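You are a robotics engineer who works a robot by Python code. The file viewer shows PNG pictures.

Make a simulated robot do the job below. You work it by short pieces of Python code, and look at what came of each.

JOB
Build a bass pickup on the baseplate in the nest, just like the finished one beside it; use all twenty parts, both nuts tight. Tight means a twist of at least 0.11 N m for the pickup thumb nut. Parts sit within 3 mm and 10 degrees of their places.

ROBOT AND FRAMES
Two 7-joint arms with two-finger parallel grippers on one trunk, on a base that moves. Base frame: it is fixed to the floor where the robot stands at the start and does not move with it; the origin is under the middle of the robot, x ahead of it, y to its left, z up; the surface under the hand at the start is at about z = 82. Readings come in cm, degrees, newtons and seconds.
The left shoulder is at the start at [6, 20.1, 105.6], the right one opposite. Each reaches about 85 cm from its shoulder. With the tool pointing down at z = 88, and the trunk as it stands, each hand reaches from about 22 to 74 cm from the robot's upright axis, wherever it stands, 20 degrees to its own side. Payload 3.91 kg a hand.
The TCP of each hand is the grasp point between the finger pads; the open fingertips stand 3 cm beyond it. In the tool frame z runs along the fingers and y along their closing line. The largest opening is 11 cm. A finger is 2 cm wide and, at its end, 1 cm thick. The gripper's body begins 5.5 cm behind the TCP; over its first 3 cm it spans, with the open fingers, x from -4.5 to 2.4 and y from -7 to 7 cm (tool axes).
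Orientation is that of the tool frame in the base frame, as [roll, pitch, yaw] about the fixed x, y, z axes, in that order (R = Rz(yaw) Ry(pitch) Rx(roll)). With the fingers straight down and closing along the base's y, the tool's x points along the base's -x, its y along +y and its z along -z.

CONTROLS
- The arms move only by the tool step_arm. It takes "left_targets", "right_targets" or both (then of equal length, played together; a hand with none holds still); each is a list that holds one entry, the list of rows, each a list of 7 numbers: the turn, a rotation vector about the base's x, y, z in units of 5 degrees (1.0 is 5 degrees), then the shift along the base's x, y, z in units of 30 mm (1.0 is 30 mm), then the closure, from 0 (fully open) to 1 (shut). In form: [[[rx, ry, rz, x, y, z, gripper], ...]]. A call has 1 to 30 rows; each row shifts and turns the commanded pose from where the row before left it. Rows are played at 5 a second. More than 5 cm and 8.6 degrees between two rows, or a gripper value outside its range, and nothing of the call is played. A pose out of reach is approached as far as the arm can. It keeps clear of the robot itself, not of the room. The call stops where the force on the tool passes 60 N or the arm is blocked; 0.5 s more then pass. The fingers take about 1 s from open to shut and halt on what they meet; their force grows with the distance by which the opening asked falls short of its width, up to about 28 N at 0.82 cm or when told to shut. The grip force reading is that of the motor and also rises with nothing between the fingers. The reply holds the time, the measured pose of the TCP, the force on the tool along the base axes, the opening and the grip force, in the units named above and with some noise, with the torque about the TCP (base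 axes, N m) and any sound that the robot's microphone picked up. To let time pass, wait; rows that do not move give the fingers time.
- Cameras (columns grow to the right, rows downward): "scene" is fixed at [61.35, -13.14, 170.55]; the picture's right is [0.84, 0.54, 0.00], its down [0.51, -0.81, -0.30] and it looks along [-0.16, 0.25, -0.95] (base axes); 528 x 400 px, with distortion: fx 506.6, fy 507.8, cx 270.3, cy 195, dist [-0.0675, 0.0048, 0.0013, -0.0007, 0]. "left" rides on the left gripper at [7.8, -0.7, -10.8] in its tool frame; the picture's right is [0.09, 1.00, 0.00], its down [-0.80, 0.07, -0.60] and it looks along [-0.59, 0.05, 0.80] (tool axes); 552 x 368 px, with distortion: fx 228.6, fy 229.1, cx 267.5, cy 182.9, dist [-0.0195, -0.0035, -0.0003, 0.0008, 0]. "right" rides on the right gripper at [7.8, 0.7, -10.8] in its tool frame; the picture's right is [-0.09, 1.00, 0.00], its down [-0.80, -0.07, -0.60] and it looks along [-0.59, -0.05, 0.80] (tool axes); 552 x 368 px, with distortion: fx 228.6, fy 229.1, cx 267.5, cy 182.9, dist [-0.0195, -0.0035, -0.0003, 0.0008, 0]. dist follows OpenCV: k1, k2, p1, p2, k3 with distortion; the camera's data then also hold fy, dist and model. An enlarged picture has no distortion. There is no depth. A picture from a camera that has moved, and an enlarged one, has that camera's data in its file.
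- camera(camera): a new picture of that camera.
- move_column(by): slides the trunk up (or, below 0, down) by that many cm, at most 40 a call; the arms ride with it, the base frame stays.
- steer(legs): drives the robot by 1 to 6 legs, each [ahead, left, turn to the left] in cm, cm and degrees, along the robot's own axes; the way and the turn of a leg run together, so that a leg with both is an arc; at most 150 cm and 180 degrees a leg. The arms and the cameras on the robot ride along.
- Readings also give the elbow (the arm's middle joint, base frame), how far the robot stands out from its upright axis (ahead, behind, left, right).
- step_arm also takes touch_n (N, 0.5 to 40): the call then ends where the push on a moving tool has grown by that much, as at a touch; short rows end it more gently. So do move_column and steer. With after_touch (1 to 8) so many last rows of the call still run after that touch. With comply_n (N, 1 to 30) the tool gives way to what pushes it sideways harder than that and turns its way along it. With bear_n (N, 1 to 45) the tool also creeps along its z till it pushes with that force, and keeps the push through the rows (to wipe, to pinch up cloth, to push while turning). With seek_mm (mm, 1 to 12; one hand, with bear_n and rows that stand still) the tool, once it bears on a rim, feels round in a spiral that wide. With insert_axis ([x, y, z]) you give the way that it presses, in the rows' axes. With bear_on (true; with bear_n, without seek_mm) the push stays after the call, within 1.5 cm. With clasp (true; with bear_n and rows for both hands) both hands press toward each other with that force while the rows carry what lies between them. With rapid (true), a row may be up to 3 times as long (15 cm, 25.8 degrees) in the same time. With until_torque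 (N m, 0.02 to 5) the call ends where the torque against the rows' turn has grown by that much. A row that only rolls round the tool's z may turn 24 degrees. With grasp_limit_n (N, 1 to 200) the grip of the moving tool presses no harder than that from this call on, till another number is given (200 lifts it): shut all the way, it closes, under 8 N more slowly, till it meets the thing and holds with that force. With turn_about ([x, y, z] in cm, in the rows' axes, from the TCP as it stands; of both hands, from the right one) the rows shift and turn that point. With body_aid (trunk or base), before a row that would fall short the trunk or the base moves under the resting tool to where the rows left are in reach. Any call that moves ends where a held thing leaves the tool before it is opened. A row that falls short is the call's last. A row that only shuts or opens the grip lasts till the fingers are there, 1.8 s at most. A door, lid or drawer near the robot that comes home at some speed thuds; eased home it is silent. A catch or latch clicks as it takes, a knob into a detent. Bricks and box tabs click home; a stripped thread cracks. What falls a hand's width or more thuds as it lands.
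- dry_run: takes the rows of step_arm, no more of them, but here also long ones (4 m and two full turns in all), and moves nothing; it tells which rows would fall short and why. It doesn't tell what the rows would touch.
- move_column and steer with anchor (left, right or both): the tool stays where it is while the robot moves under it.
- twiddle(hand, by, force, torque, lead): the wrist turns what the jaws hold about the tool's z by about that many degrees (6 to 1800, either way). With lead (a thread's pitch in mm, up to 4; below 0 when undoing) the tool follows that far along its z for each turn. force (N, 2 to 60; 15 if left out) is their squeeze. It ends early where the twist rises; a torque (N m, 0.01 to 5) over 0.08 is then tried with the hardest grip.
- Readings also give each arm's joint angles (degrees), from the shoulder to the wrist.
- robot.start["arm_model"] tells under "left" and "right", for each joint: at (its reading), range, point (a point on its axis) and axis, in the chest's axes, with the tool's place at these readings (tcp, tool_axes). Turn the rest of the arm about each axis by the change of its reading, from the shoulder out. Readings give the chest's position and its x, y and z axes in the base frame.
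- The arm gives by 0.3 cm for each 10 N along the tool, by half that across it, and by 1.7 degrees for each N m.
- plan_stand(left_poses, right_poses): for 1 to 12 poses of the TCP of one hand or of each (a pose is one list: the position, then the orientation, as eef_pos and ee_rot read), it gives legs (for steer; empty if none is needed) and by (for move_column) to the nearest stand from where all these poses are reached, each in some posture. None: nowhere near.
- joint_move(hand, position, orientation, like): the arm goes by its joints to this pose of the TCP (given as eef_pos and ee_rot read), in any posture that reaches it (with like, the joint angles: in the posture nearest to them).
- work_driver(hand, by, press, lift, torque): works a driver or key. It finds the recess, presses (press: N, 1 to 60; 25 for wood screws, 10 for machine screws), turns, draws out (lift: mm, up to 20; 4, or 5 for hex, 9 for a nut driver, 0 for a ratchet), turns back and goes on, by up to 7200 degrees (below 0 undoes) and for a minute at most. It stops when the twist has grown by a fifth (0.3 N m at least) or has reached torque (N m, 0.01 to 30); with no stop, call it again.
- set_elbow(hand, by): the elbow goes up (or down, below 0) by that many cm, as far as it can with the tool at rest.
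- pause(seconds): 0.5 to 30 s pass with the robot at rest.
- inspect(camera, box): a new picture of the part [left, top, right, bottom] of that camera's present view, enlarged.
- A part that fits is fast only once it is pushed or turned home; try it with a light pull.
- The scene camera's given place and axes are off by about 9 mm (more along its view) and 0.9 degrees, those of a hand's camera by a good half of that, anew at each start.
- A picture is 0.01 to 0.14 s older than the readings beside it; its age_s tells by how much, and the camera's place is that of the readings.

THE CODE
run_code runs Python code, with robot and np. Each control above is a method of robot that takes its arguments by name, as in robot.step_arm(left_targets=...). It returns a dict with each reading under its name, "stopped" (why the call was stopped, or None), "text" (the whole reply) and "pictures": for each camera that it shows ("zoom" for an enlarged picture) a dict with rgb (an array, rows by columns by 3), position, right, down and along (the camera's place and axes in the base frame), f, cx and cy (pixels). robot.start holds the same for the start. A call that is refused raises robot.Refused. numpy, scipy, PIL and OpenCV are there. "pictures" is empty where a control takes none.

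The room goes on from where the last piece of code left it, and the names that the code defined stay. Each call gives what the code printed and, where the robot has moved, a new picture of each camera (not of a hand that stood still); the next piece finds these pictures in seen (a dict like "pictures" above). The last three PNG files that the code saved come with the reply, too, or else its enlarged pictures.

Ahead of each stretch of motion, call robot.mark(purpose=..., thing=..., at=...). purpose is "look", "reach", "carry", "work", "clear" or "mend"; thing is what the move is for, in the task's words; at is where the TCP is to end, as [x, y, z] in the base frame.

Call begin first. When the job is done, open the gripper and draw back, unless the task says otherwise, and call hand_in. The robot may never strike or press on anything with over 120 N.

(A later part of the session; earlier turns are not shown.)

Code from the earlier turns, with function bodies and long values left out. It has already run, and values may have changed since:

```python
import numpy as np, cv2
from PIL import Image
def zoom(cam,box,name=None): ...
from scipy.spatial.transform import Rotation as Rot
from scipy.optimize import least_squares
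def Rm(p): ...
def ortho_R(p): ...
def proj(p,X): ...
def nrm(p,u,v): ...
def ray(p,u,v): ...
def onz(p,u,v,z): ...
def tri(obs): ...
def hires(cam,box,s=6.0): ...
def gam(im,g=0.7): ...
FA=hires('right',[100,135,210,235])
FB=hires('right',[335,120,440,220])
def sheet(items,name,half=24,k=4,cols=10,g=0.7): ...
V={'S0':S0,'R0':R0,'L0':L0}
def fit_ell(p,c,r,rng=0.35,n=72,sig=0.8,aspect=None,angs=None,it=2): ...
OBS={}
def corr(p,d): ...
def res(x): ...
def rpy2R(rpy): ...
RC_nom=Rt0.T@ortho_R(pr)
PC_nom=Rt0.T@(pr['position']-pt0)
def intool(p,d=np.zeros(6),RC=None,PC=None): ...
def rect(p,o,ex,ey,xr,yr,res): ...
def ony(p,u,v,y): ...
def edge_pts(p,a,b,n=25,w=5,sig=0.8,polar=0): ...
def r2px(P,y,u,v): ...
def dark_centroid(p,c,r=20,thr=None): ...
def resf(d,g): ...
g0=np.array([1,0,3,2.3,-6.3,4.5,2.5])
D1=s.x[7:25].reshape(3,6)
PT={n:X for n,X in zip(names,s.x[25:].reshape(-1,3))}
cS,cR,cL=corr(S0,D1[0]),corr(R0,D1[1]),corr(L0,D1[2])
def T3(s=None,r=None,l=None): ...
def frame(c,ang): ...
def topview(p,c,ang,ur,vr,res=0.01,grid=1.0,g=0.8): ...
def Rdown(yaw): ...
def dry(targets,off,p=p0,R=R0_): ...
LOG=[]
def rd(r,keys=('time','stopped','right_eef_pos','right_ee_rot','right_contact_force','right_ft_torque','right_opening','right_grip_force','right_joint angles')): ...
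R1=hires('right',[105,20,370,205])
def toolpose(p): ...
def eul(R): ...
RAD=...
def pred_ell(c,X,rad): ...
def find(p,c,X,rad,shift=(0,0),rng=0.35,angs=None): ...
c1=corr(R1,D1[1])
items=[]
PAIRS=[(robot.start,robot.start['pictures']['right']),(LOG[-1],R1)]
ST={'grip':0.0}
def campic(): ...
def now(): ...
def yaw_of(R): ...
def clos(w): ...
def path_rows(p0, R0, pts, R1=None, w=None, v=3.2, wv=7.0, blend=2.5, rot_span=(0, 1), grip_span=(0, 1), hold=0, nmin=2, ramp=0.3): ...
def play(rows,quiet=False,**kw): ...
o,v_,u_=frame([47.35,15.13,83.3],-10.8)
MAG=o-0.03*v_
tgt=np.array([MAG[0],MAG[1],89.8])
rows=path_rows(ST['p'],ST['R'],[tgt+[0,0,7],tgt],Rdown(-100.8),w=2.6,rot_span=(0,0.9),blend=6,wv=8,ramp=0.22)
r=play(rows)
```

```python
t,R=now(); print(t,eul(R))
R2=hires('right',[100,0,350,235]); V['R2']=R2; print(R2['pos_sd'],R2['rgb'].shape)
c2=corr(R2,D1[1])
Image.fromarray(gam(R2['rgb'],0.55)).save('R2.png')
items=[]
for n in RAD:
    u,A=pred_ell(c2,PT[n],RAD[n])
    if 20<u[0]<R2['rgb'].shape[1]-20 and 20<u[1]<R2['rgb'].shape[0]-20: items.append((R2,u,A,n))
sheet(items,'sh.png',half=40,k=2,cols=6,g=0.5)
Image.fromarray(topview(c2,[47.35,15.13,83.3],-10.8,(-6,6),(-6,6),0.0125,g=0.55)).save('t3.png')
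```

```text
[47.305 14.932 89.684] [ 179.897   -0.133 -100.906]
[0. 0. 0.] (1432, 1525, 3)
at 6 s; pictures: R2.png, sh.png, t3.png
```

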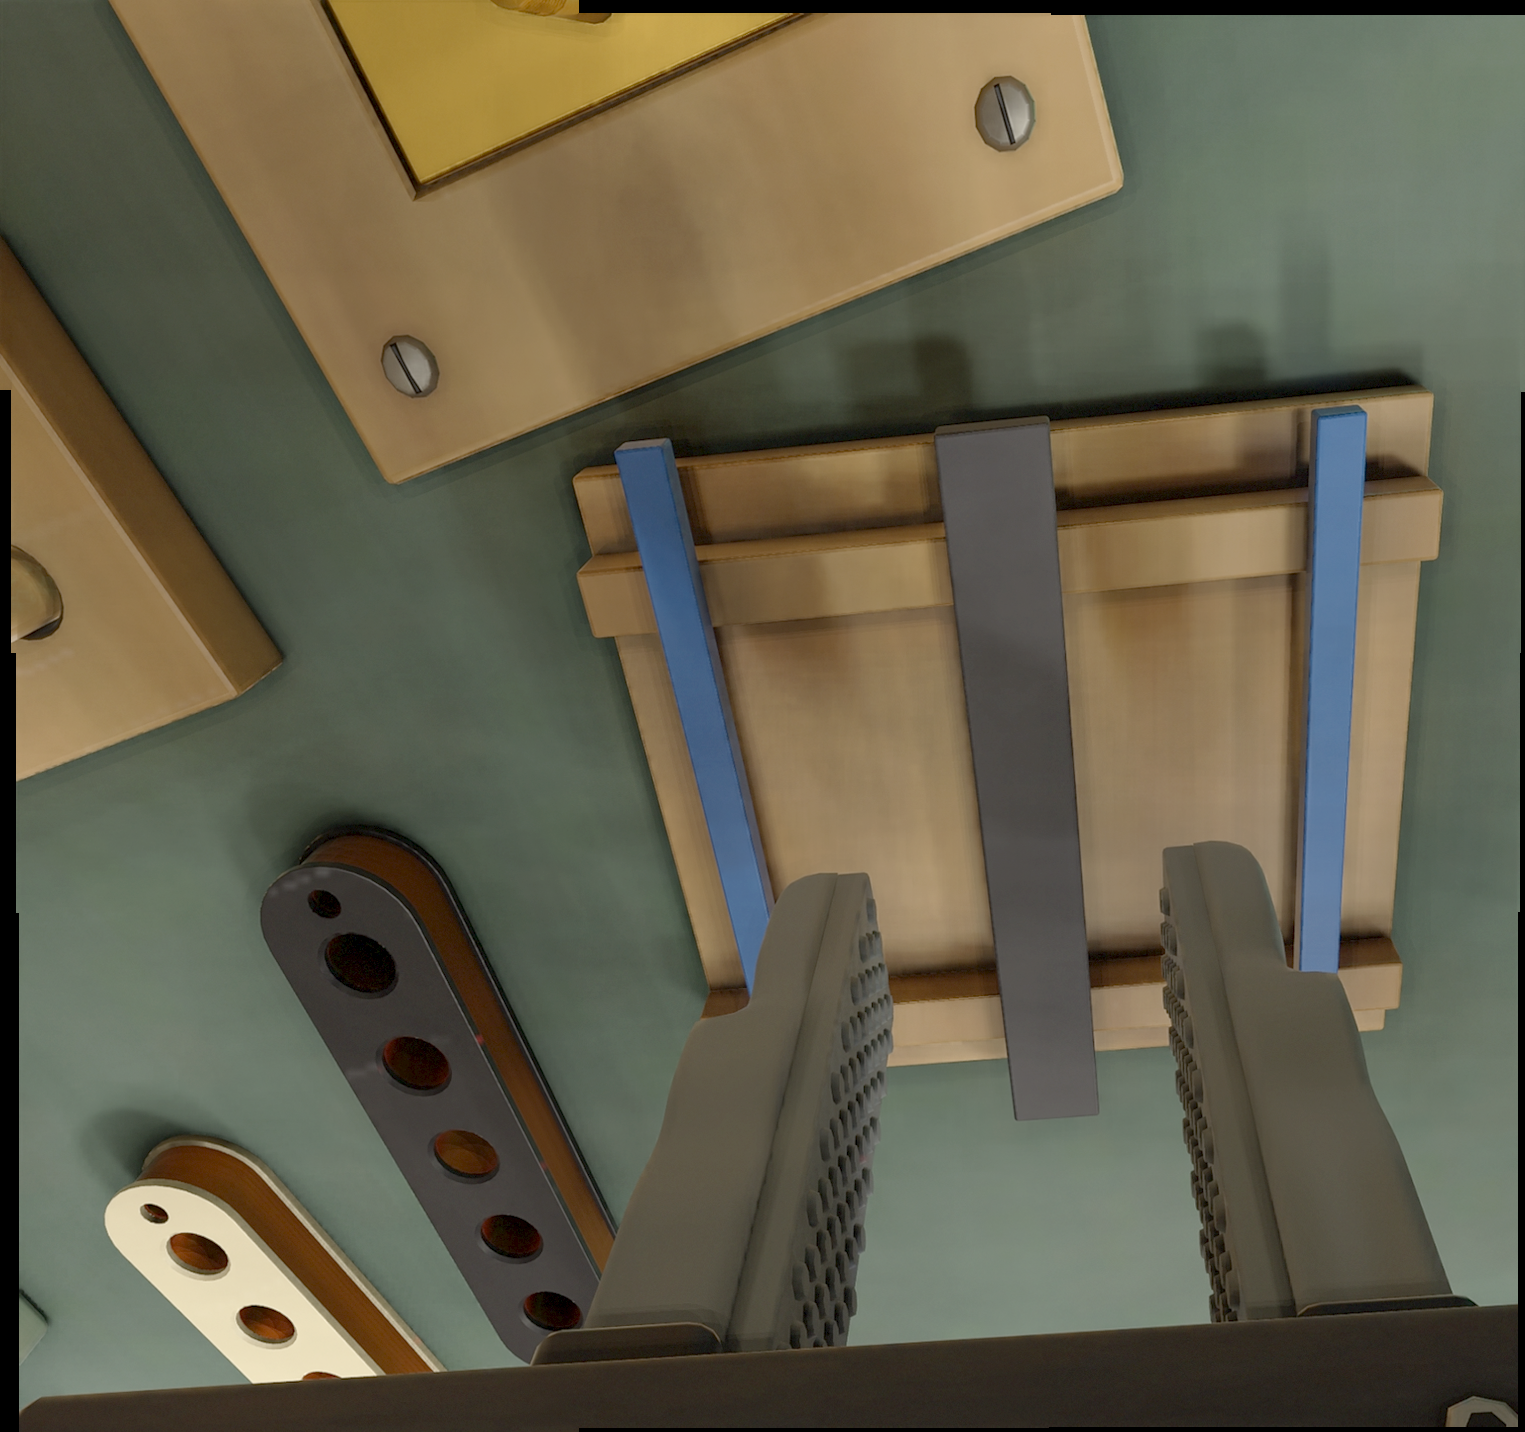

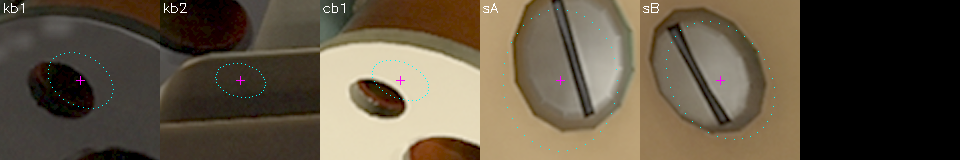

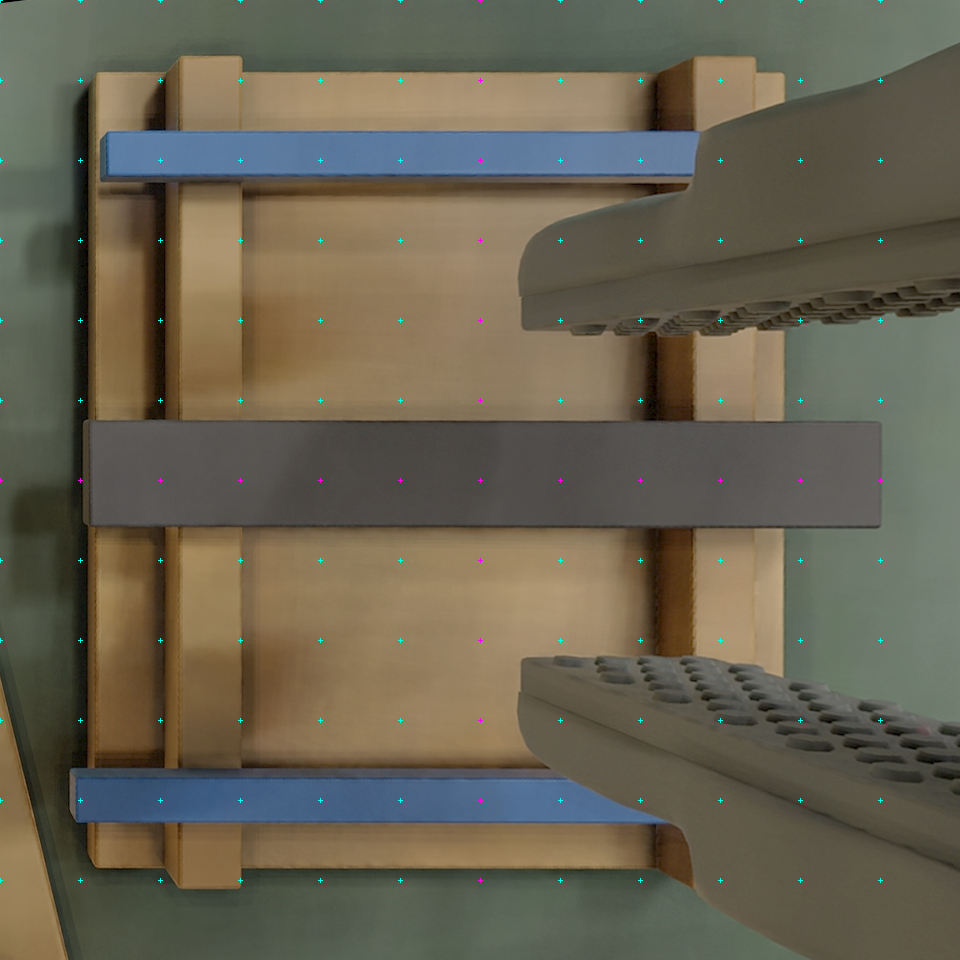

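```python
def line_fit(pts):
    pts=np.array(pts); keep=np.ones(len(pts),bool)
    for _ in range(4):
        m=pts[keep].mean(0); U,S_,Vt=np.linalg.svd(pts[keep]-m); n=Vt[1]; e=(pts-m)@n
        keep=np.abs(e)<=max(2.0*np.median(np.abs(e)),0.15)
    return np.r_[n,-n@m]
def corner(p,c,a,b,w=2.5,fa=(0.1,0.9),fb=(0.15,0.85)):
    c,a,b=map(np.array,(c,a,b))
    l1=line_fit(edge_pts(p,c+(a-c)*fa[0],c+(a-c)*fa[1],w=w)); l2=line_fit(edge_pts(p,c+(b-c)*fb[0],c+(b-c)*fb[1],w=w))
    x=np.cross(l1,l2); return x[:2]/x[2]
o,v_,u_=frame([47.35,15.13,83.3],-10.8)
def rp(c,px,py): return proj(c,o+u_*(-6+px*.0125)+v_*(-6+py*.0125))
bars={'S0':(cS,{'mg':(94,867,427,528),'s1':(111,884,143,185),'s2':(81,854,775,818)}),
      'R2':(c2,{'mg':(90,881,421,526.5),'s1':(107,690,131,176),'s2':(77,550,778,822)})}
items=[]
for v,(c,d) in bars.items():
    for n,(x0,x1,y0,y1) in d.items():
        for i,(x,xo) in enumerate([(x0,x1),(x1,x0)]):
            if v=='R2' and n!='mg' and i==1: continue
            for j,(y,yo) in enumerate([(y0,y1),(y1,y0)]):
                q=corner(V[v],rp(c,x,y),rp(c,xo,y),rp(c,x,yo),w=1.5 if v=='S0' else 3,fa=(0.03,0.4))
                OBS[(f'{n}{i}{j}',v)]=q; items.append((V[v],q,None,f'{n}{i}{j} {v}')); PT.setdefault(f'{n}{i}{j}',onz(c,*q,83.3))
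for n,c,rr in [('sA',(1005,113.5),.3),('sB',(410,366),.3),('kb1',(324,903),.205),('cb1',(154,1213),.2)]:
    u,A=pred_ell(c2,PT[n],rr); cc,AA,e,_=find(R2,c2,PT[n],rr,shift=np.array(c)-u,rng=0.2); OBS[(n,'R2')]=cc; items.append((R2,cc,AA,n))
sheet(items,'sh.png',half=40,k=2,cols=8,g=0.55)
```

```text
at 6 s; pictures: sh.png
```

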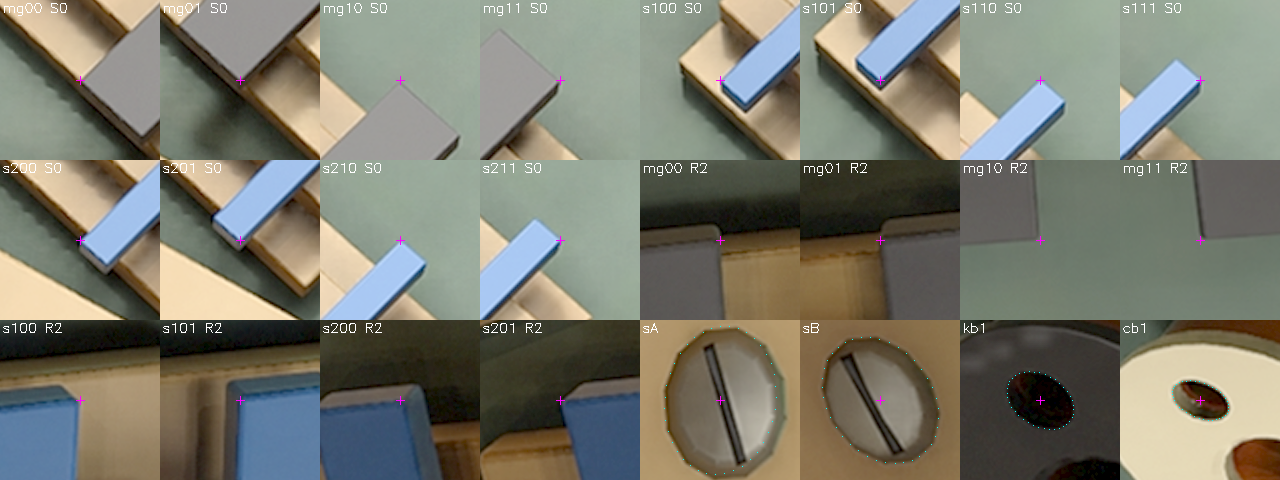

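```python
from scipy.sparse import lil_matrix
GROUPS=[['sA','sB','sC','sD'],['n1','n2'],['sl1','sl2'],['kb1','kb2','cb1','cb2'],['m1','m2'],['rh1','rh2'],['w1','w2','w3','w4'],
        [f'{n}{i}{j}' for n in ('mg','s1','s2') for i in (0,1) for j in (0,1)]]
CAMIDX={'scene':0,'right':1,'left':2}
def sig_of(n,v):
    s=0.5
    if n in('sA','sB','sC','sD') or n[0]=='w' or n=='kn': s=0.9
    if n[:2] in('mg','s1','s2'): s=0.8
    if v not in('S0','R0','L0','R1'): s*=1.6
    return s
def BA(ps=0.02,rs=0.03,verbose=True,D=None):
    nm=sorted({n for n,v in OBS}); vs=[v for v in V if V[v]['cam']=='right' and any(k[1]==v for k in OBS)]
    allv=sorted({v for n,v in OBS}); byv={v:[n for n in nm if (n,v) in OBS] for v in allv}
    idx={v:np.array([nm.index(n) for n in byv[v]]) for v in allv}; ob={v:np.array([OBS[(n,v)] for n in byv[v]]) for v in allv}; sg={v:np.array([sig_of(n,v) for n in byv[v]])[:,None] for v in allv}
    def cams(x):
        D=x[:18].reshape(3,6); E=x[18:18+6*len(vs)].reshape(-1,6)
        return {v:corr(V[v],D[CAMIDX[V[v]['cam']]]+(E[vs.index(v)] if v in vs else 0)) for v in allv},D,E
    k=18+6*len(vs)
    def f(x):
        C,D,E=cams(x); X=x[k:].reshape(-1,3)
        out=[((proj(C[v],X[idx[v]])-ob[v])/sg[v]).ravel() for v in allv]
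        out+=[D[0,:3]/np.array([.45,.45,.7]),D[0,3:]/.52,D[1]/.3,D[2]/.3,(E/np.array([ps]*3+[rs]*3)).ravel()]
        for g in GROUPS:
            zz=np.array([X[nm.index(n)][2] for n in g if n in nm]); out.append((zz-zz.mean())/0.015)
        return np.concatenate(out)
    s=least_squares(f,np.concatenate([(D1 if D is None else D).ravel(),np.zeros(6*len(vs))]+[PT[n] for n in nm]),loss='soft_l1',f_scale=2)
    C,D,E=cams(s.x); sd=np.sqrt(np.diag(np.linalg.inv(s.jac.T@s.jac)))
    if verbose:
        print('cost',s.cost,len(s.fun),len(s.x)); print(D); print('sd right',sd[6:12]); print(dict(zip(vs,E)))
        print('sd pt',sd[k+3*nm.index('sA'):][:3])
        i=0
        for v in allv:
            e=s.fun[i:i+2*len(idx[v])].reshape(-1,2); i+=2*len(idx[v]); print(v,'rms',np.sqrt((e**2).mean()).round(2),[(n,ee.round(1)) for n,ee in zip(byv[v],e) if np.abs(ee).max()>2])
    return C,D,{n:X for n,X in zip(nm,s.x[k:].reshape(-1,3))}
C,D2,P2=BA()
for n in P2: print(n,P2[n],P2[n]-PT[n])
```

```text
cost 17.11420343700328 266 138
[[-0.228 -0.013  0.869  0.735  0.169 -1.01 ]
 [-0.049  0.114 -0.039 -0.569  0.096  0.139]
 [-0.125  0.034 -0.012 -0.155  0.021  0.157]]
sd right [0.062 0.139 0.171 0.115 0.088 0.109]
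{'R0': array([ 0.013,  0.011, -0.004, -0.028,  0.018,  0.025]), 'R1': array([-0.013, -0.005, -0.004,  0.017, -0.025, -0.02 ]), 'R2': array([-0.   , -0.005,  0.008,  0.005,  0.007, -0.003])}
sd pt [0.049 0.053 0.219]
L0 rms 0.3 []
R0 rms 0.22 []
R1 rms 0.49 [('sl1', array([-0.6,  2.1]))]
R2 rms 0.25 []
S0 rms 0.28 []
cb1 [63.208 17.801 83.449] [-0.177 -0.182  0.634]
cb2 [62.715 27.058 83.451] [-0.169 -0.247  0.635]
gk [57.065 29.25  85.052] [-0.127 -0.265  0.616]
kb1 [57.186 13.545 83.451] [-0.131 -0.143  0.625]
kb2 [58.099 22.763 83.449] [-0.135 -0.216  0.63 ]
kn [68.983 26.821 83.733] [-0.222 -0.254  0.654]
m1 [ 47.989 -17.133  84.096] [-0.068  0.108  0.514]
m2 [ 57.244 -16.695  84.096] [-0.138  0.099  0.525]
mg00 [45.728 10.385 83.954] [-0.043 -0.125  0.654]
mg01 [46.992 10.159 83.955] [-0.049 -0.125  0.655]
mg10 [47.539 19.823 83.955] [-0.054 -0.203  0.655]
mg11 [48.809 19.573 83.957] [-0.04  -0.21   0.657]
n1 [41.171 -2.06  82.776] [-0.006 -0.01   0.551]
n2 [42.536 -5.308 82.775] [-0.017  0.017  0.548]
rh1 [69.978  6.479 83.805] [-0.234 -0.089  0.614]
rh2 [71.921 -5.998 83.804] [-0.257  0.01   0.611]
s100 [42.323 11.25  83.956] [-0.005 -0.136  0.656]
s101 [42.854 11.165 83.956] [ 0.002 -0.131  0.656]
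s110 [44.139 20.654 83.956] [-0.015 -0.214  0.656]
s111 [44.644 20.565 83.956] [-0.019 -0.213  0.656]
s200 [49.962  9.404 83.957] [-0.058 -0.13   0.657]
s201 [50.482  9.308 83.956] [-0.072 -0.139  0.656]
s210 [51.762 18.818 83.956] [-0.081 -0.199  0.656]
s211 [52.278 18.725 83.956] [-0.085 -0.198  0.656]
sA [45.434  7.593 83.418] [-0.034 -0.097  0.556]
sB [52.449  7.943 83.417] [-0.089 -0.08   0.558]
sC [46.241 -9.425 83.413] [-0.049  0.053  0.553]
sD [53.263 -9.086 83.413] [-0.108  0.044  0.557]
sl1 [41.074  6.502 83.198] [-0.013 -0.075  0.56 ]
sl2 [43.44   2.165 83.194] [-0.024 -0.046  0.564]
w1 [69.074 13.125 84.879] [-0.229 -0.145  0.62 ]
w2 [70.876 13.083 84.88 ] [-0.243 -0.144  0.62 ]
w3 [70.923 14.985 84.879] [-0.242 -0.159  0.621]
w4 [69.216 18.848 84.88 ] [-0.225 -0.19   0.62 ]
at 6 s; pictures: none, as the robot has not moved
```

```python
PT.update(P2); DW=D2[1].copy()
def profs(d,views):
    out=[]
    for F,sg,half in views:
        out.append(rect(intool(F,d),[0.99,sg*half,0],[0,sg,0],[0,0,1],(-0.5,2),(-1,3.5),0.005))
    im=gam(np.hstack(out),0.55).copy()
    for x in range(0,im.shape[1],100):
        for y in range(0,im.shape[0],100): cv2.drawMarker(im,(x,y),(255,0,255),cv2.MARKER_CROSS,7,1)
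    return im
Image.fromarray(profs(D1[1],[(FA,-1,5.5),(R2,-1,1.57),(FB,1,5.5),(R2,1,1.57)])).save('prof.png')
```

```text
at 6 s; pictures: prof.png
```

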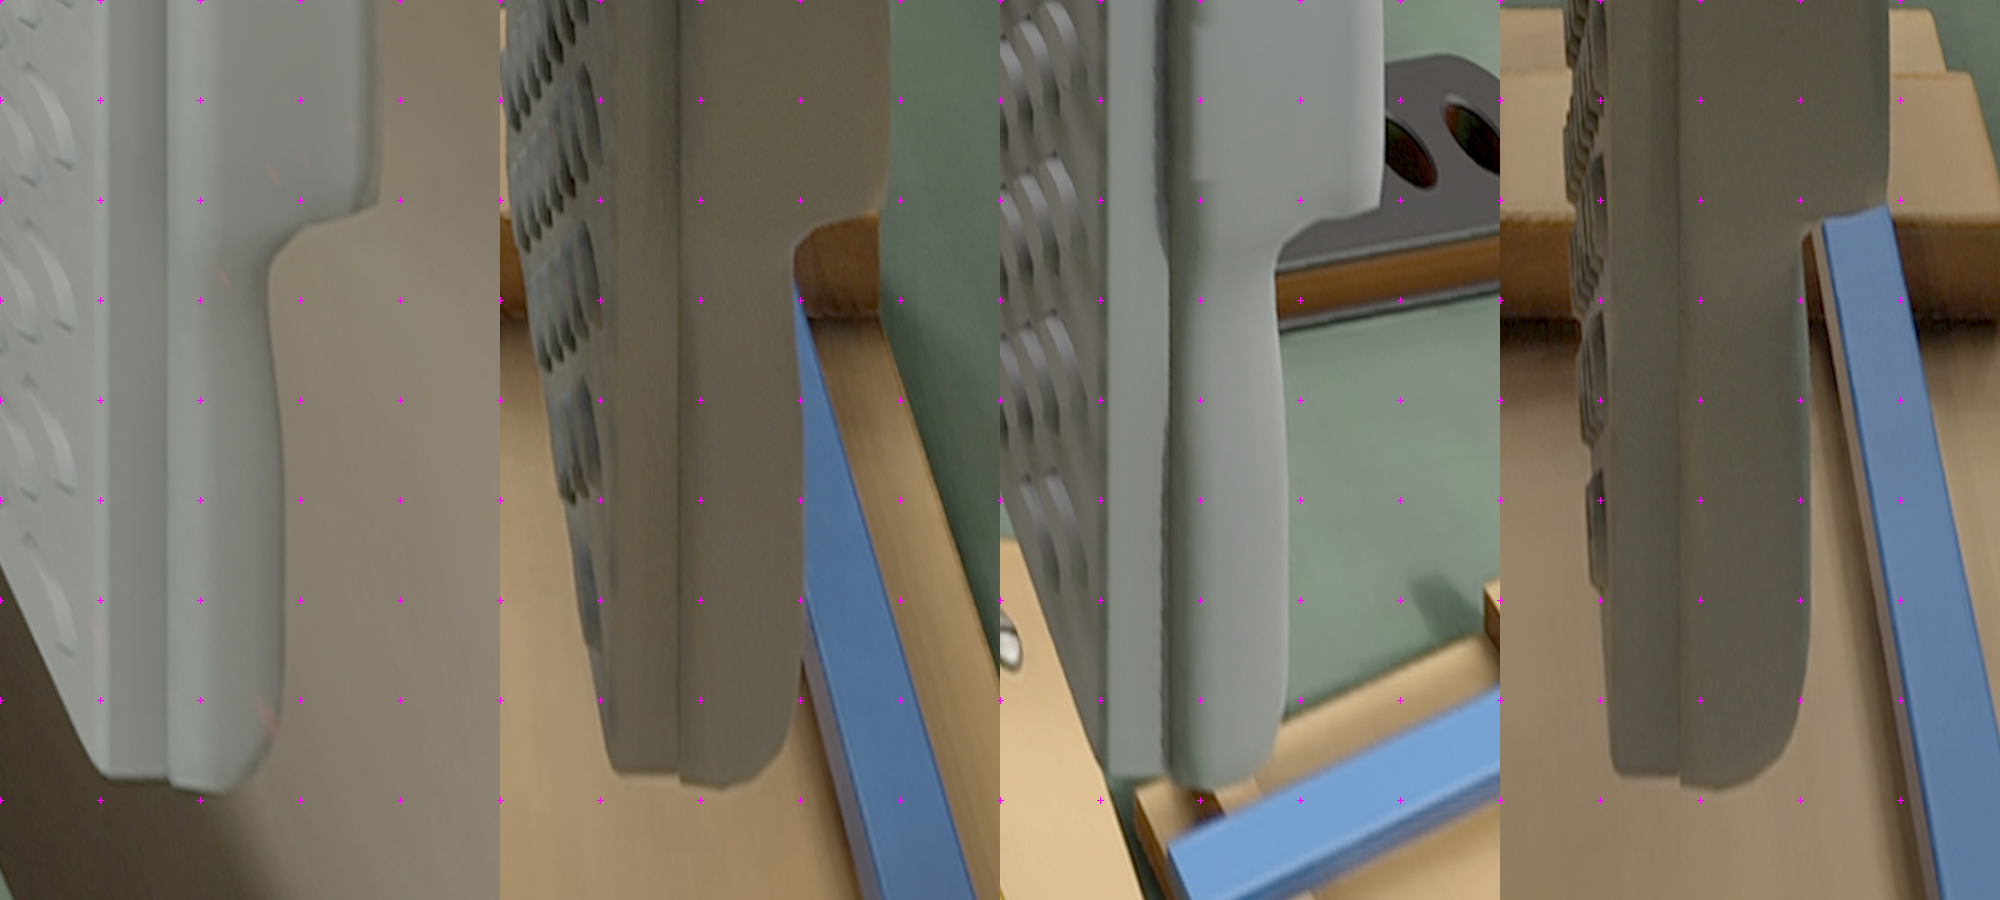

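```python
def fit_fingers(dl_prior,dl_sd):
    def f(x):
        r_=resf(x[:6],x[6:]); r_[-3]=(x[7]-dl_prior)/dl_sd
        return np.concatenate([r_,(x[:3]-DW[:3])/.3,(x[3:6]-DW[3:])/.12])
    s=least_squares(f,np.concatenate([DW,g0])); print(s.x,s.cost); return s.x[:6]
DFIN=fit_fingers(0.085,0.02)
def cam_in_f():
    q=intool({},DFIN); return q['position'],ortho_R(q)
def fpose(p):
    c=corr(p,DW); PCf,RCf=cam_in_f(); R=ortho_R(c)@RCf.T; return c['position']-R@PCf,R
toolpose=fpose
for r,p in PAIRS:
    t,R=fpose(p); print(R.T@(t-np.array(r['right_eef_pos'])),eul(R),r['right_ee_rot'])
ST['p'],ST['R']=now()
def bar(n):
    c=np.mean([PT[f'{n}{i}{j}'] for i in (0,1) for j in (0,1)],0); d=PT[n+'10']+PT[n+'11']-PT[n+'00']-PT[n+'01']
    return c,np.degrees(np.arctan2(-d[0],d[1])),np.linalg.norm(d)/2
for n in ('mg','s1','s2'): print(n,bar(n))
c,a,_=bar('mg'); tgt=np.array([c[0],c[1],c[2]-0.37+3])
rows=path_rows(ST['p'],ST['R'],[tgt],Rdown(a-90),v=1.0)
print(ST['p'],tgt); r=play(rows,touch_n=6)
```

```text
[ 0.02   0.046 -0.06  -0.533  0.043  0.079  1.002  0.085  3.     2.351 -6.451  4.58   2.514] 0.9187097470819244
[-0.068 -0.063 -0.028] [179.925  -0.058 179.983] [180.0, -0.1, 180.0]
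[-0.053 -0.036 -0.1  ] [ 179.932   -0.042 -179.879] [-179.8, -0.1, -179.9]
[ 0.012 -0.165 -0.142] [ 179.821   -0.091 -100.923] [180.0, -0.2, -101.0]
mg (array([47.267, 14.985, 83.955]), np.float64(-10.897416774523702), np.float64(9.59893176041128))
s1 (array([43.49 , 15.909, 83.956]), np.float64(-10.856785936533166), np.float64(9.573431430815152))
s2 (array([51.121, 14.064, 83.956]), np.float64(-10.812782738177724), np.float64(9.585175893569243))
[47.38  14.987 89.712] [47.267 14.985 86.585]
t=7.9 n=5 stop=None pos=[47.242 14.947 86.732] rot=[-179.982    0.107 -100.91 ] read=[47.28, 15.08, 86.53] F=[0.3, 0.1, 0.0] T=[0.03, 0.02, -0.03] open=2.66 gf=0.1
{"right joints allow a turn about the tool's z of": [270.0, -180.0]}
at 8 s; pictures: scene, right
```

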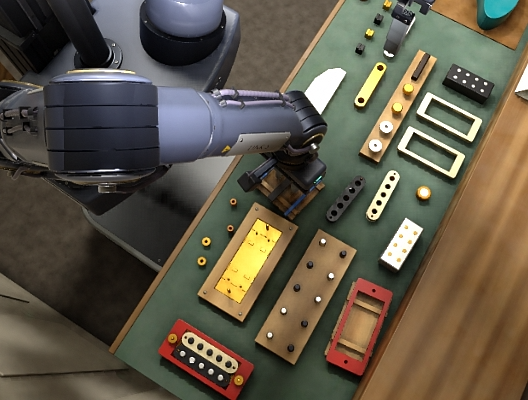

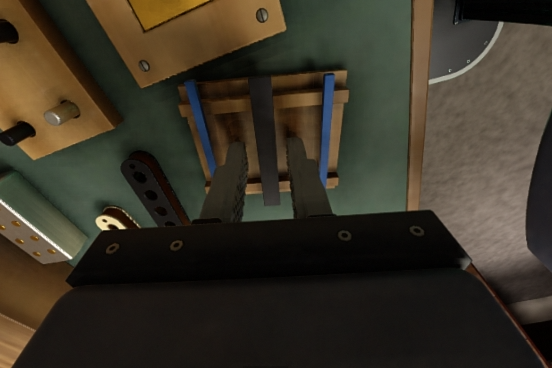

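```python
R3=hires('right',[190,60,345,225]); V['R3']=R3
Image.fromarray(gam(R3['rgb'],0.55)).save('R3.png')
Image.fromarray(profs(DFIN,[(FA,-1,5.5),(R3,-1,1.33),(FB,1,5.5),(R3,1,1.33)])).save('prof.png')
c3=corr(R3,DW); c,a,_=bar('mg')
Image.fromarray(topview(c3,c,a,(-6,6),(-2,2),0.008,g=0.55,grid=0.5)).save('t3.png')
print(R3['pos_sd'],fpose(R3)[0],[ (p['age_s']) for r,p in PAIRS])
```

```text
Traceback (most recent call last):
  File "code28", line 7, in <module>
    print(R3['pos_sd'],fpose(R3)[0],[ (p['age_s']) for r,p in PAIRS])
                                       ~^^^^^^^^^
KeyError: 'age_s'
at 8 s; pictures: R3.png, prof.png, t3.png
```

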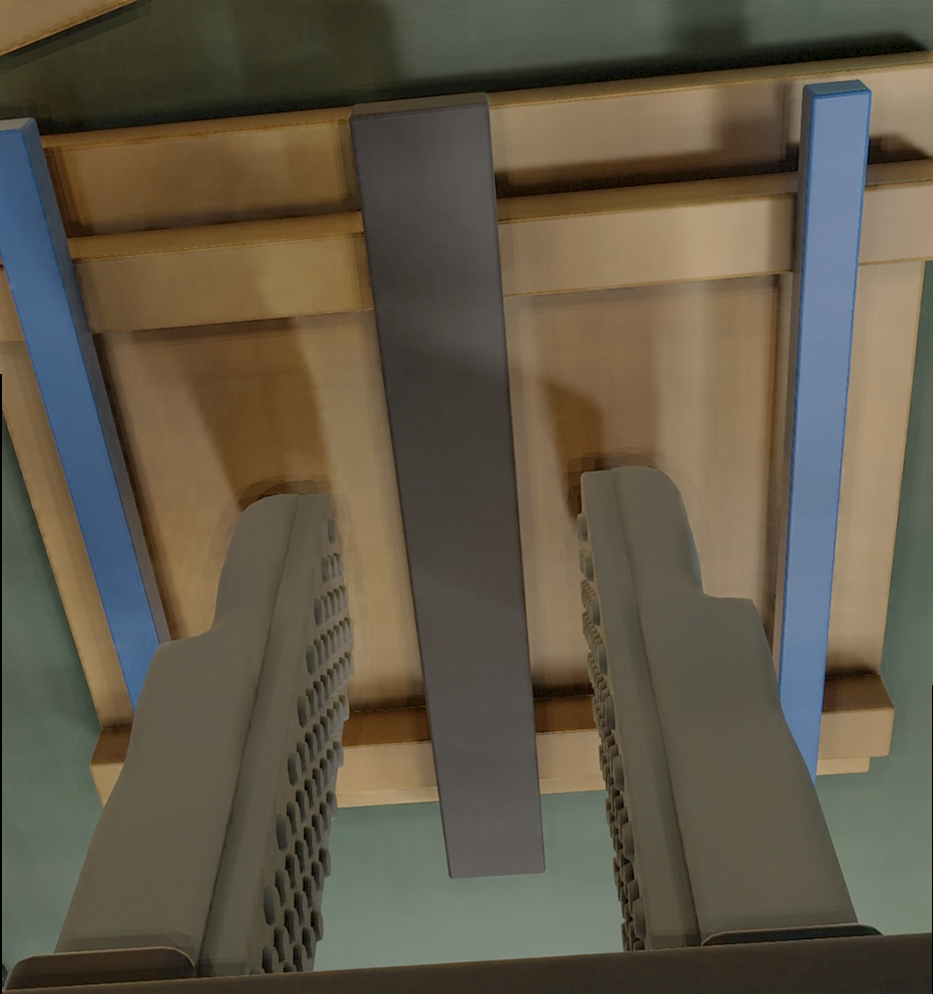

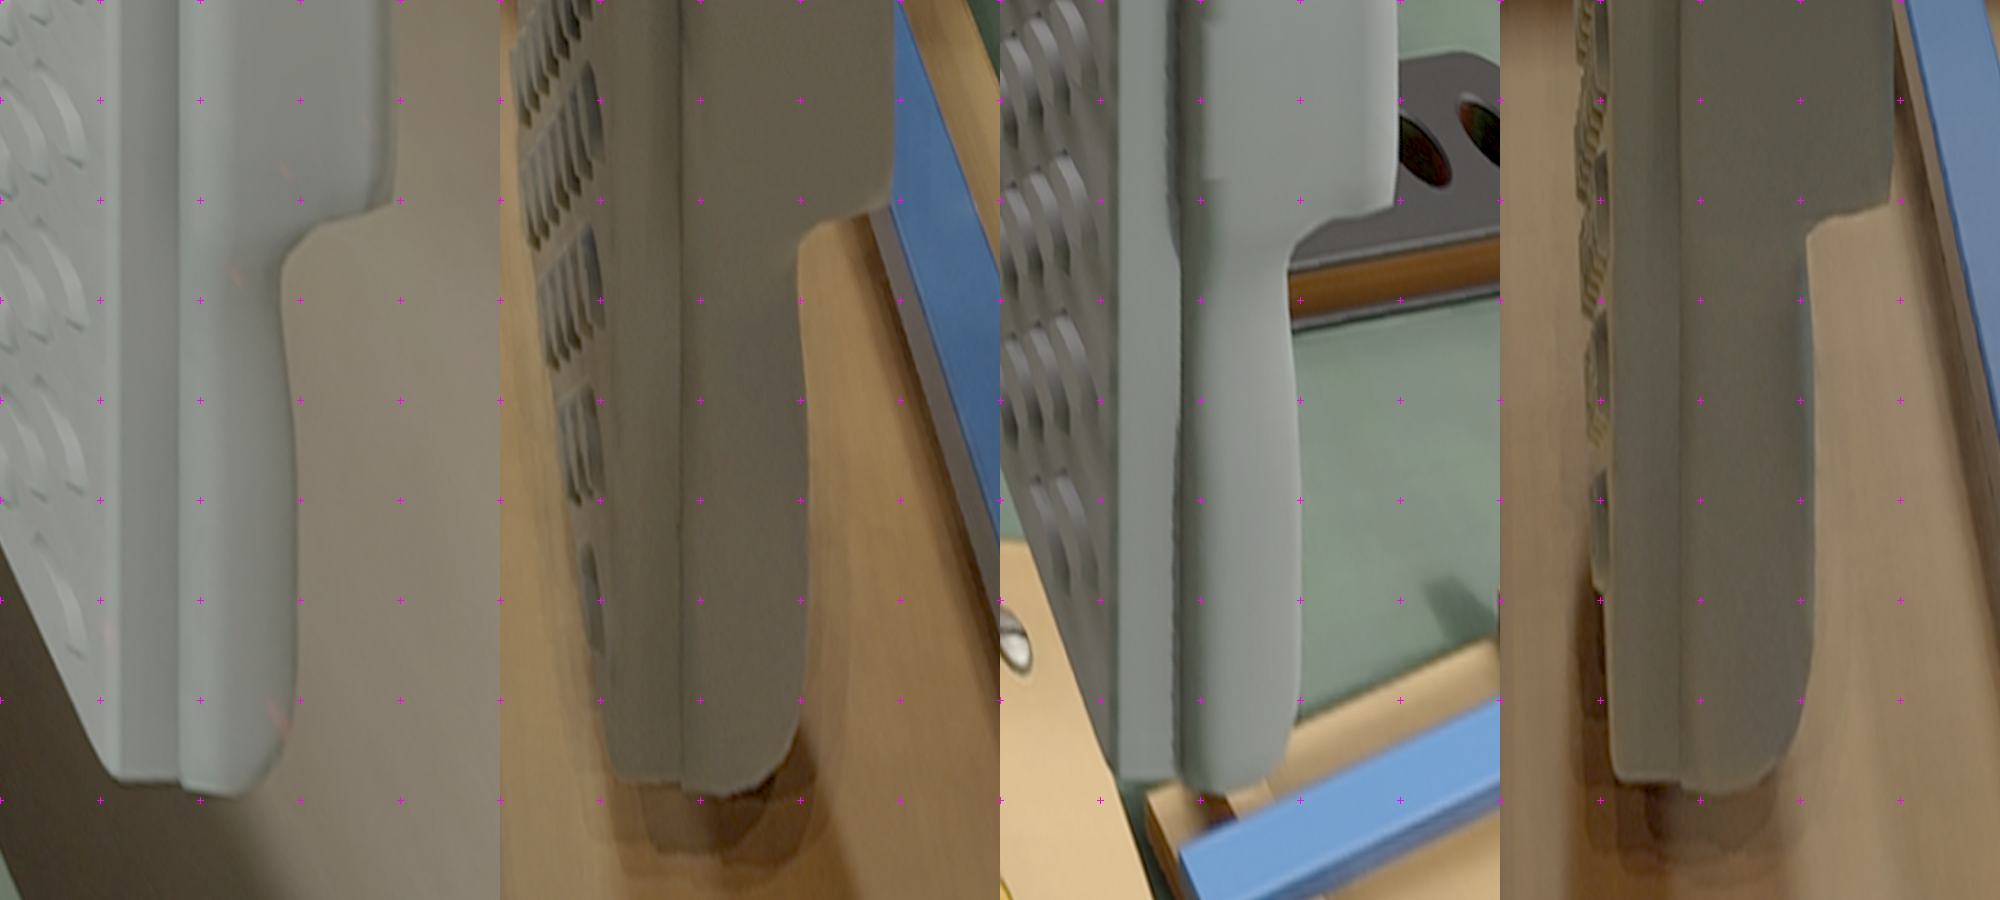

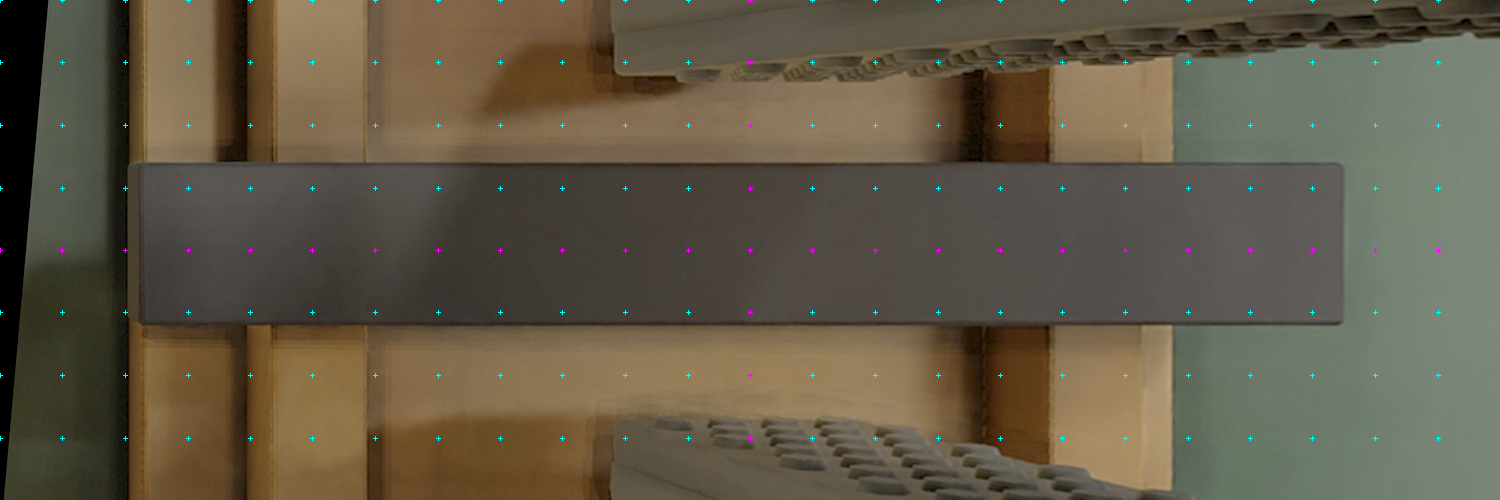

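```python
CMD={'p':ST['p'].copy(),'R':ST['R'].copy()}; ERR=[]
_play=play
def play(rows,quiet=False,**kw):
    r=_play(rows,quiet=True,**kw)
    for row in rows:
        CMD['p']=CMD['p']+np.array(row[3:6])*3; CMD['R']=Rot.from_rotvec(np.radians(np.array(row[:3])*5)).as_matrix()@CMD['R']
    e=ST['p']-CMD['p']; er=np.degrees(Rot.from_matrix(ST['R']@CMD['R'].T).as_rotvec()); ERR.append((CMD['p'].copy(),e,er))
    if not quiet:
        print(f"t={r['time']} n={len(rows)} stop={r['stopped']} pos={ST['p']} rot={eul(ST['R'])} e={e} er={er}\n   F={r['right_contact_force']} T={r['right_ft_torque']} open={r['right_opening']} gf={r['right_grip_force']}")
        extra=[k for k in r if k not in robot.start and k!='pictures' and 'joints allow' not in k]
        if extra: print('  ',{k:r[k] for k in extra})
    if r['stopped']: CMD['p'],CMD['R']=ST['p'].copy(),ST['R'].copy()
    return r
def row(dp=(0,0,0),g=None,dr=(0,0,0)):
    return [float(x)/5 for x in dr]+[float(x)/3 for x in dp]+[float(ST['grip'] if g is None else g)]
rows=[row((-0.04,-0.01,-0.12)),row(g=1),row(g=1),row(g=1)]
r=play(rows,grasp_limit_n=15)
G=hires('right',[222,60,314,225]); Image.fromarray(gam(G['rgb'],0.55)).save('G.png')
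```

```text
t=9.5 n=4 stop=None pos=[47.295 14.966 86.683] rot=[ 179.873    0.057 -100.849] e=[0.094 0.028 0.071] er=[-0.022  0.152  0.061]
   F=[0.4, -0.1, 1.5] T=[0.04, 0.01, 0.04] open=1.22 gf=13.9
   {'left_mean force': [0.15, -0.21, -0.03], 'right_mean force': [-0.23, -0.34, 1.97]}
at 10 s; pictures: scene, right, G.png
```

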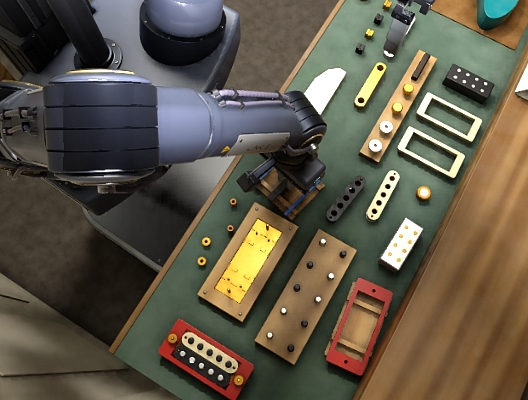

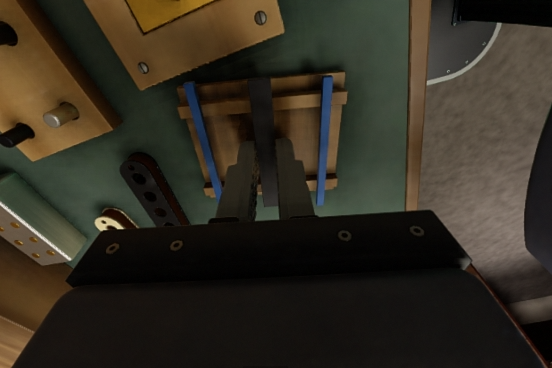

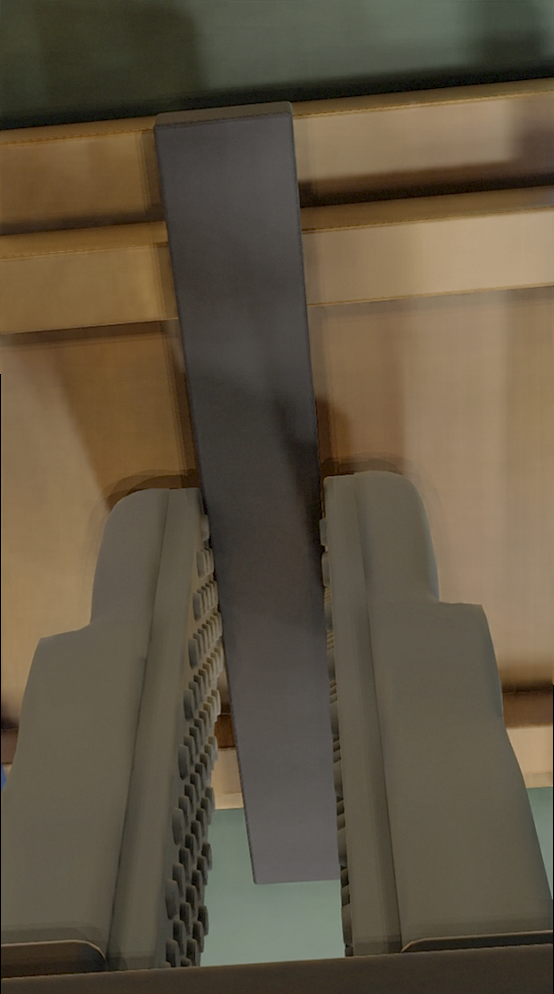

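```python
G2=hires('right',[125,0,345,125]); V['G2']=G2
c,a,_=bar('mg')
ims=[topview(corr(p,DW),c,a,(-5.6,-1.6),(-5.5,5.5),0.01,g=0.55,grid=0.5) for p in (R2,R3,G2)]
Image.fromarray(np.hstack(ims)).save('t3.png')
```

```text
at 10 s; pictures: t3.png
```

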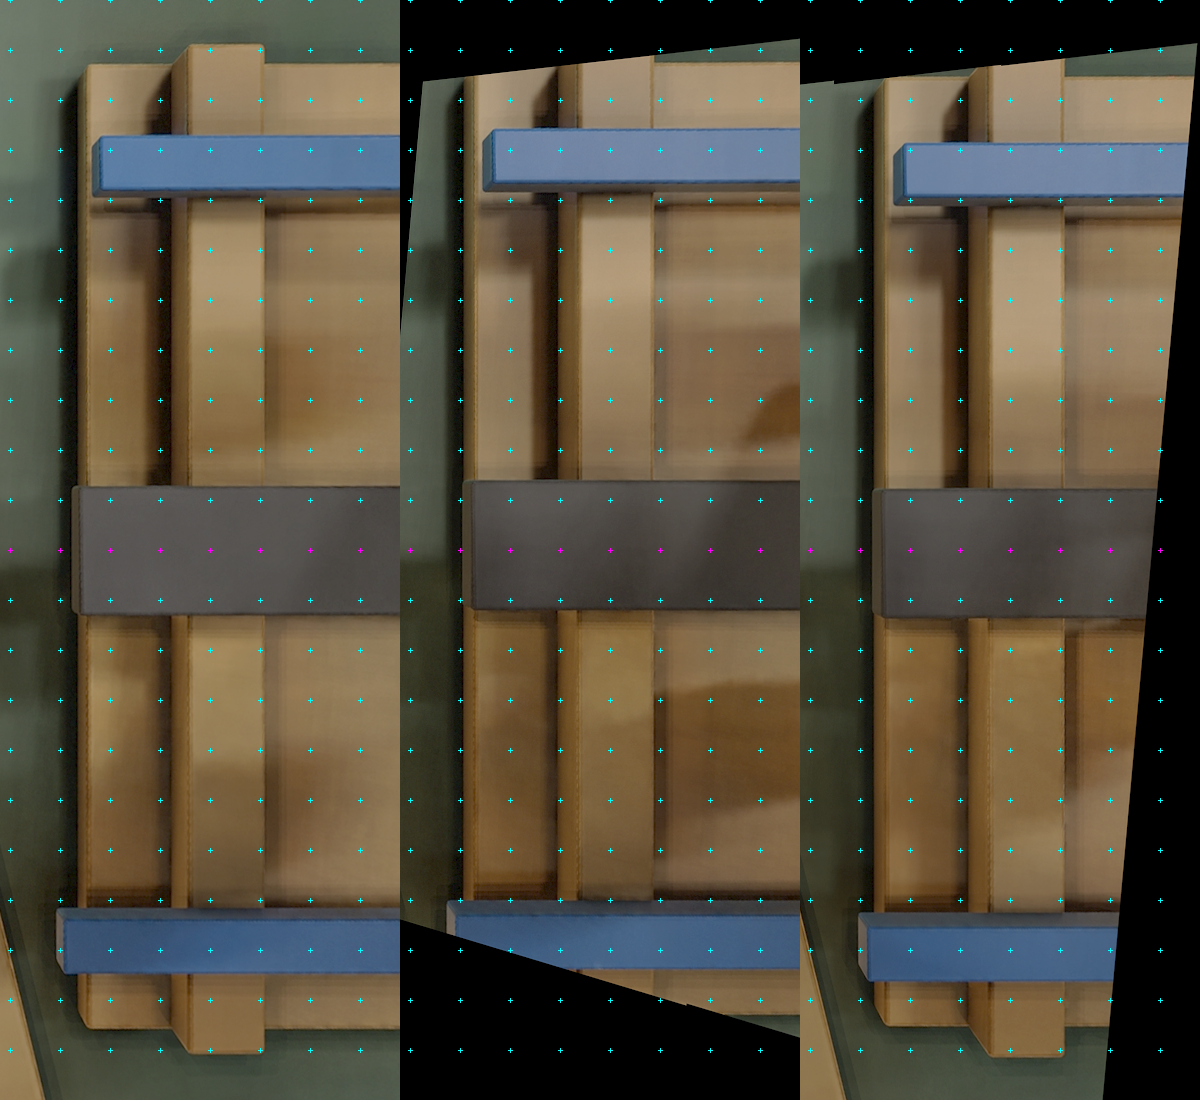

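```python
NC=np.mean([PT[k] for k in ['sA','sB','sC','sD']],0); d=PT['sA']+PT['sB']-PT['sC']-PT['sD']; NA=np.degrees(np.arctan2(-d[0],d[1]))
o,NV,NU=frame(NC,NA); PC_=o+0.03*NU-0.035*NV; PC_[2]=83.30
def nest(u,v,z): q=PC_+u*NU+v*NV; q[2]=z; return q
CMD['p']=CMD['p']+np.array([0.05,0.04,0.02])   # mean of the readings so far
CMD['R']=Rdown(yaw_of(CMD['R']))
tgt=nest(0,0,87.25); top=90.4
robot.mark(purpose='carry',thing='magnet',at=[float(tgt[0]),float(tgt[1]),86.4])
rows=path_rows(CMD['p'],CMD['R'],[[*CMD['p'][:2],top],[*tgt[:2],top],tgt],Rdown(NA-90),v=2.6,rot_span=(0.15,0.75),hold=2)
print(tgt,NA); r=play(rows)
N1=hires('right',[190,0,345,225]); V['N1']=N1
Image.fromarray(gam(N1['rgb'],0.6)).save('N1.png')
```

```text
[49.31  -0.716 87.25 ] 2.726919539558157
t=12.2 n=13 stop=None pos=[49.151 -0.638 87.298] rot=[-179.718    0.273  -87.254] e=[-0.16   0.077  0.048] er=[ 0.286 -0.268  0.019]
   F=[-1.3, 0.6, 0.3] T=[0.0, -0.03, -0.01] open=1.22 gf=14.7
   {'left_mean force': [-0.05, -0.01, -0.11], 'right_mean force': [0.19, -0.07, -0.6]}
at 12 s; pictures: scene, right, N1.png
```

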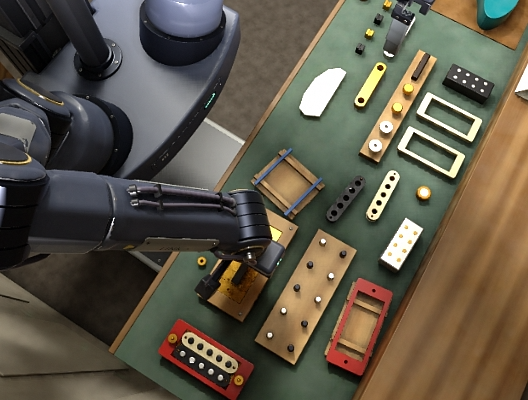

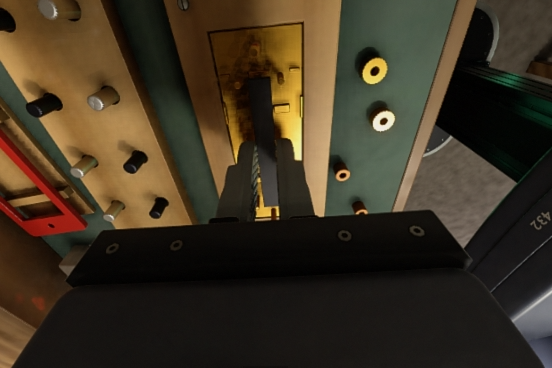

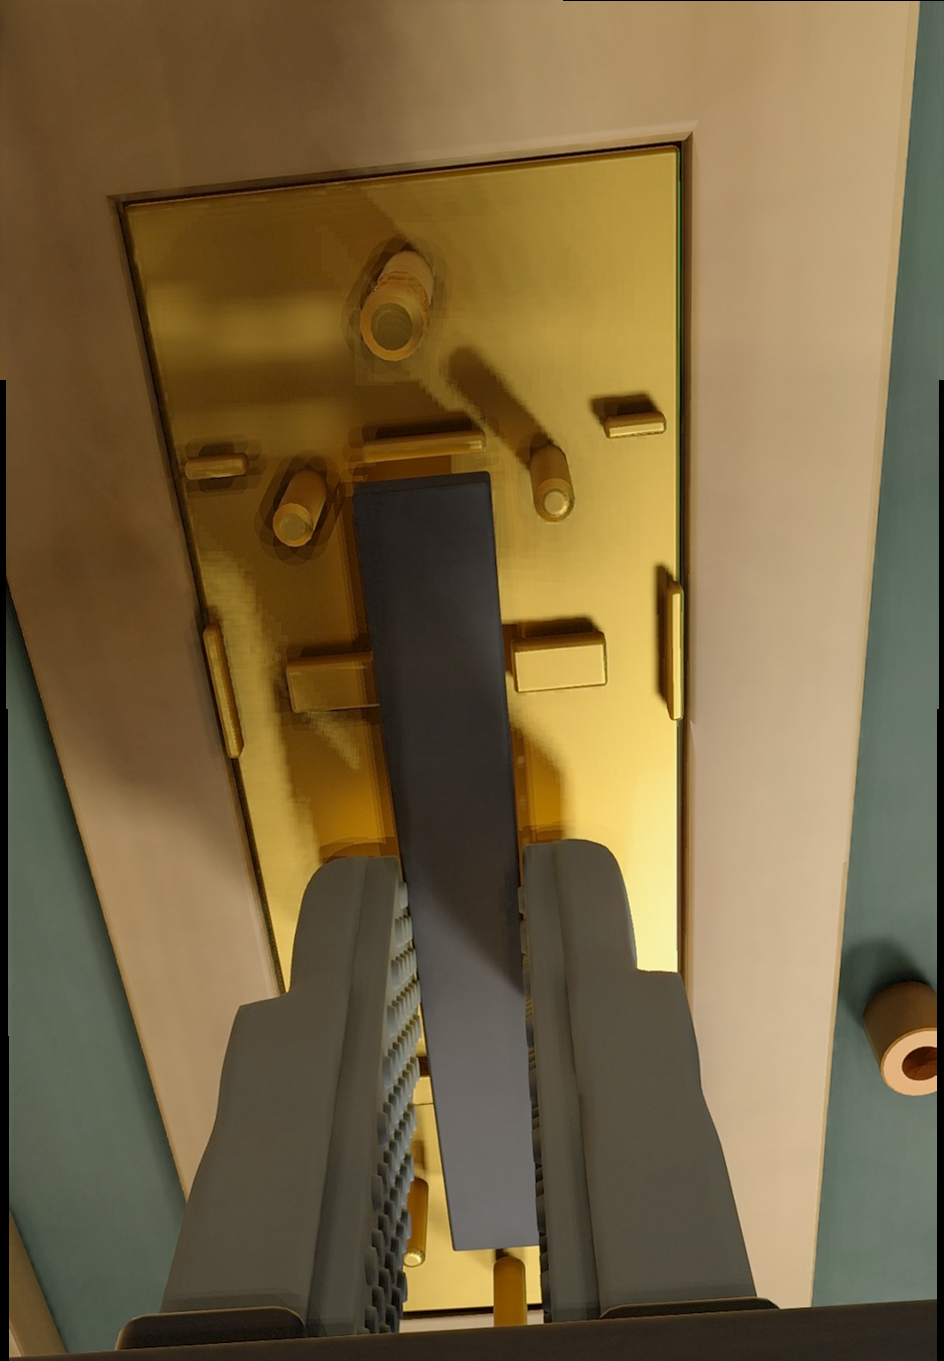

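```python
N1=hires('right',[10,0,420,240]); V['N1']=N1
cN=corr(N1,DW)
print(N1['rgb'].shape)
Image.fromarray(gam(N1['rgb'],0.6)[:,:1300]).save('N1a.png'); Image.fromarray(gam(N1['rgb'],0.6)[:,1300:]).save('N1b.png')
```

```text
(1495, 2522, 3)
at 12 s; pictures: N1a.png, N1b.png
```

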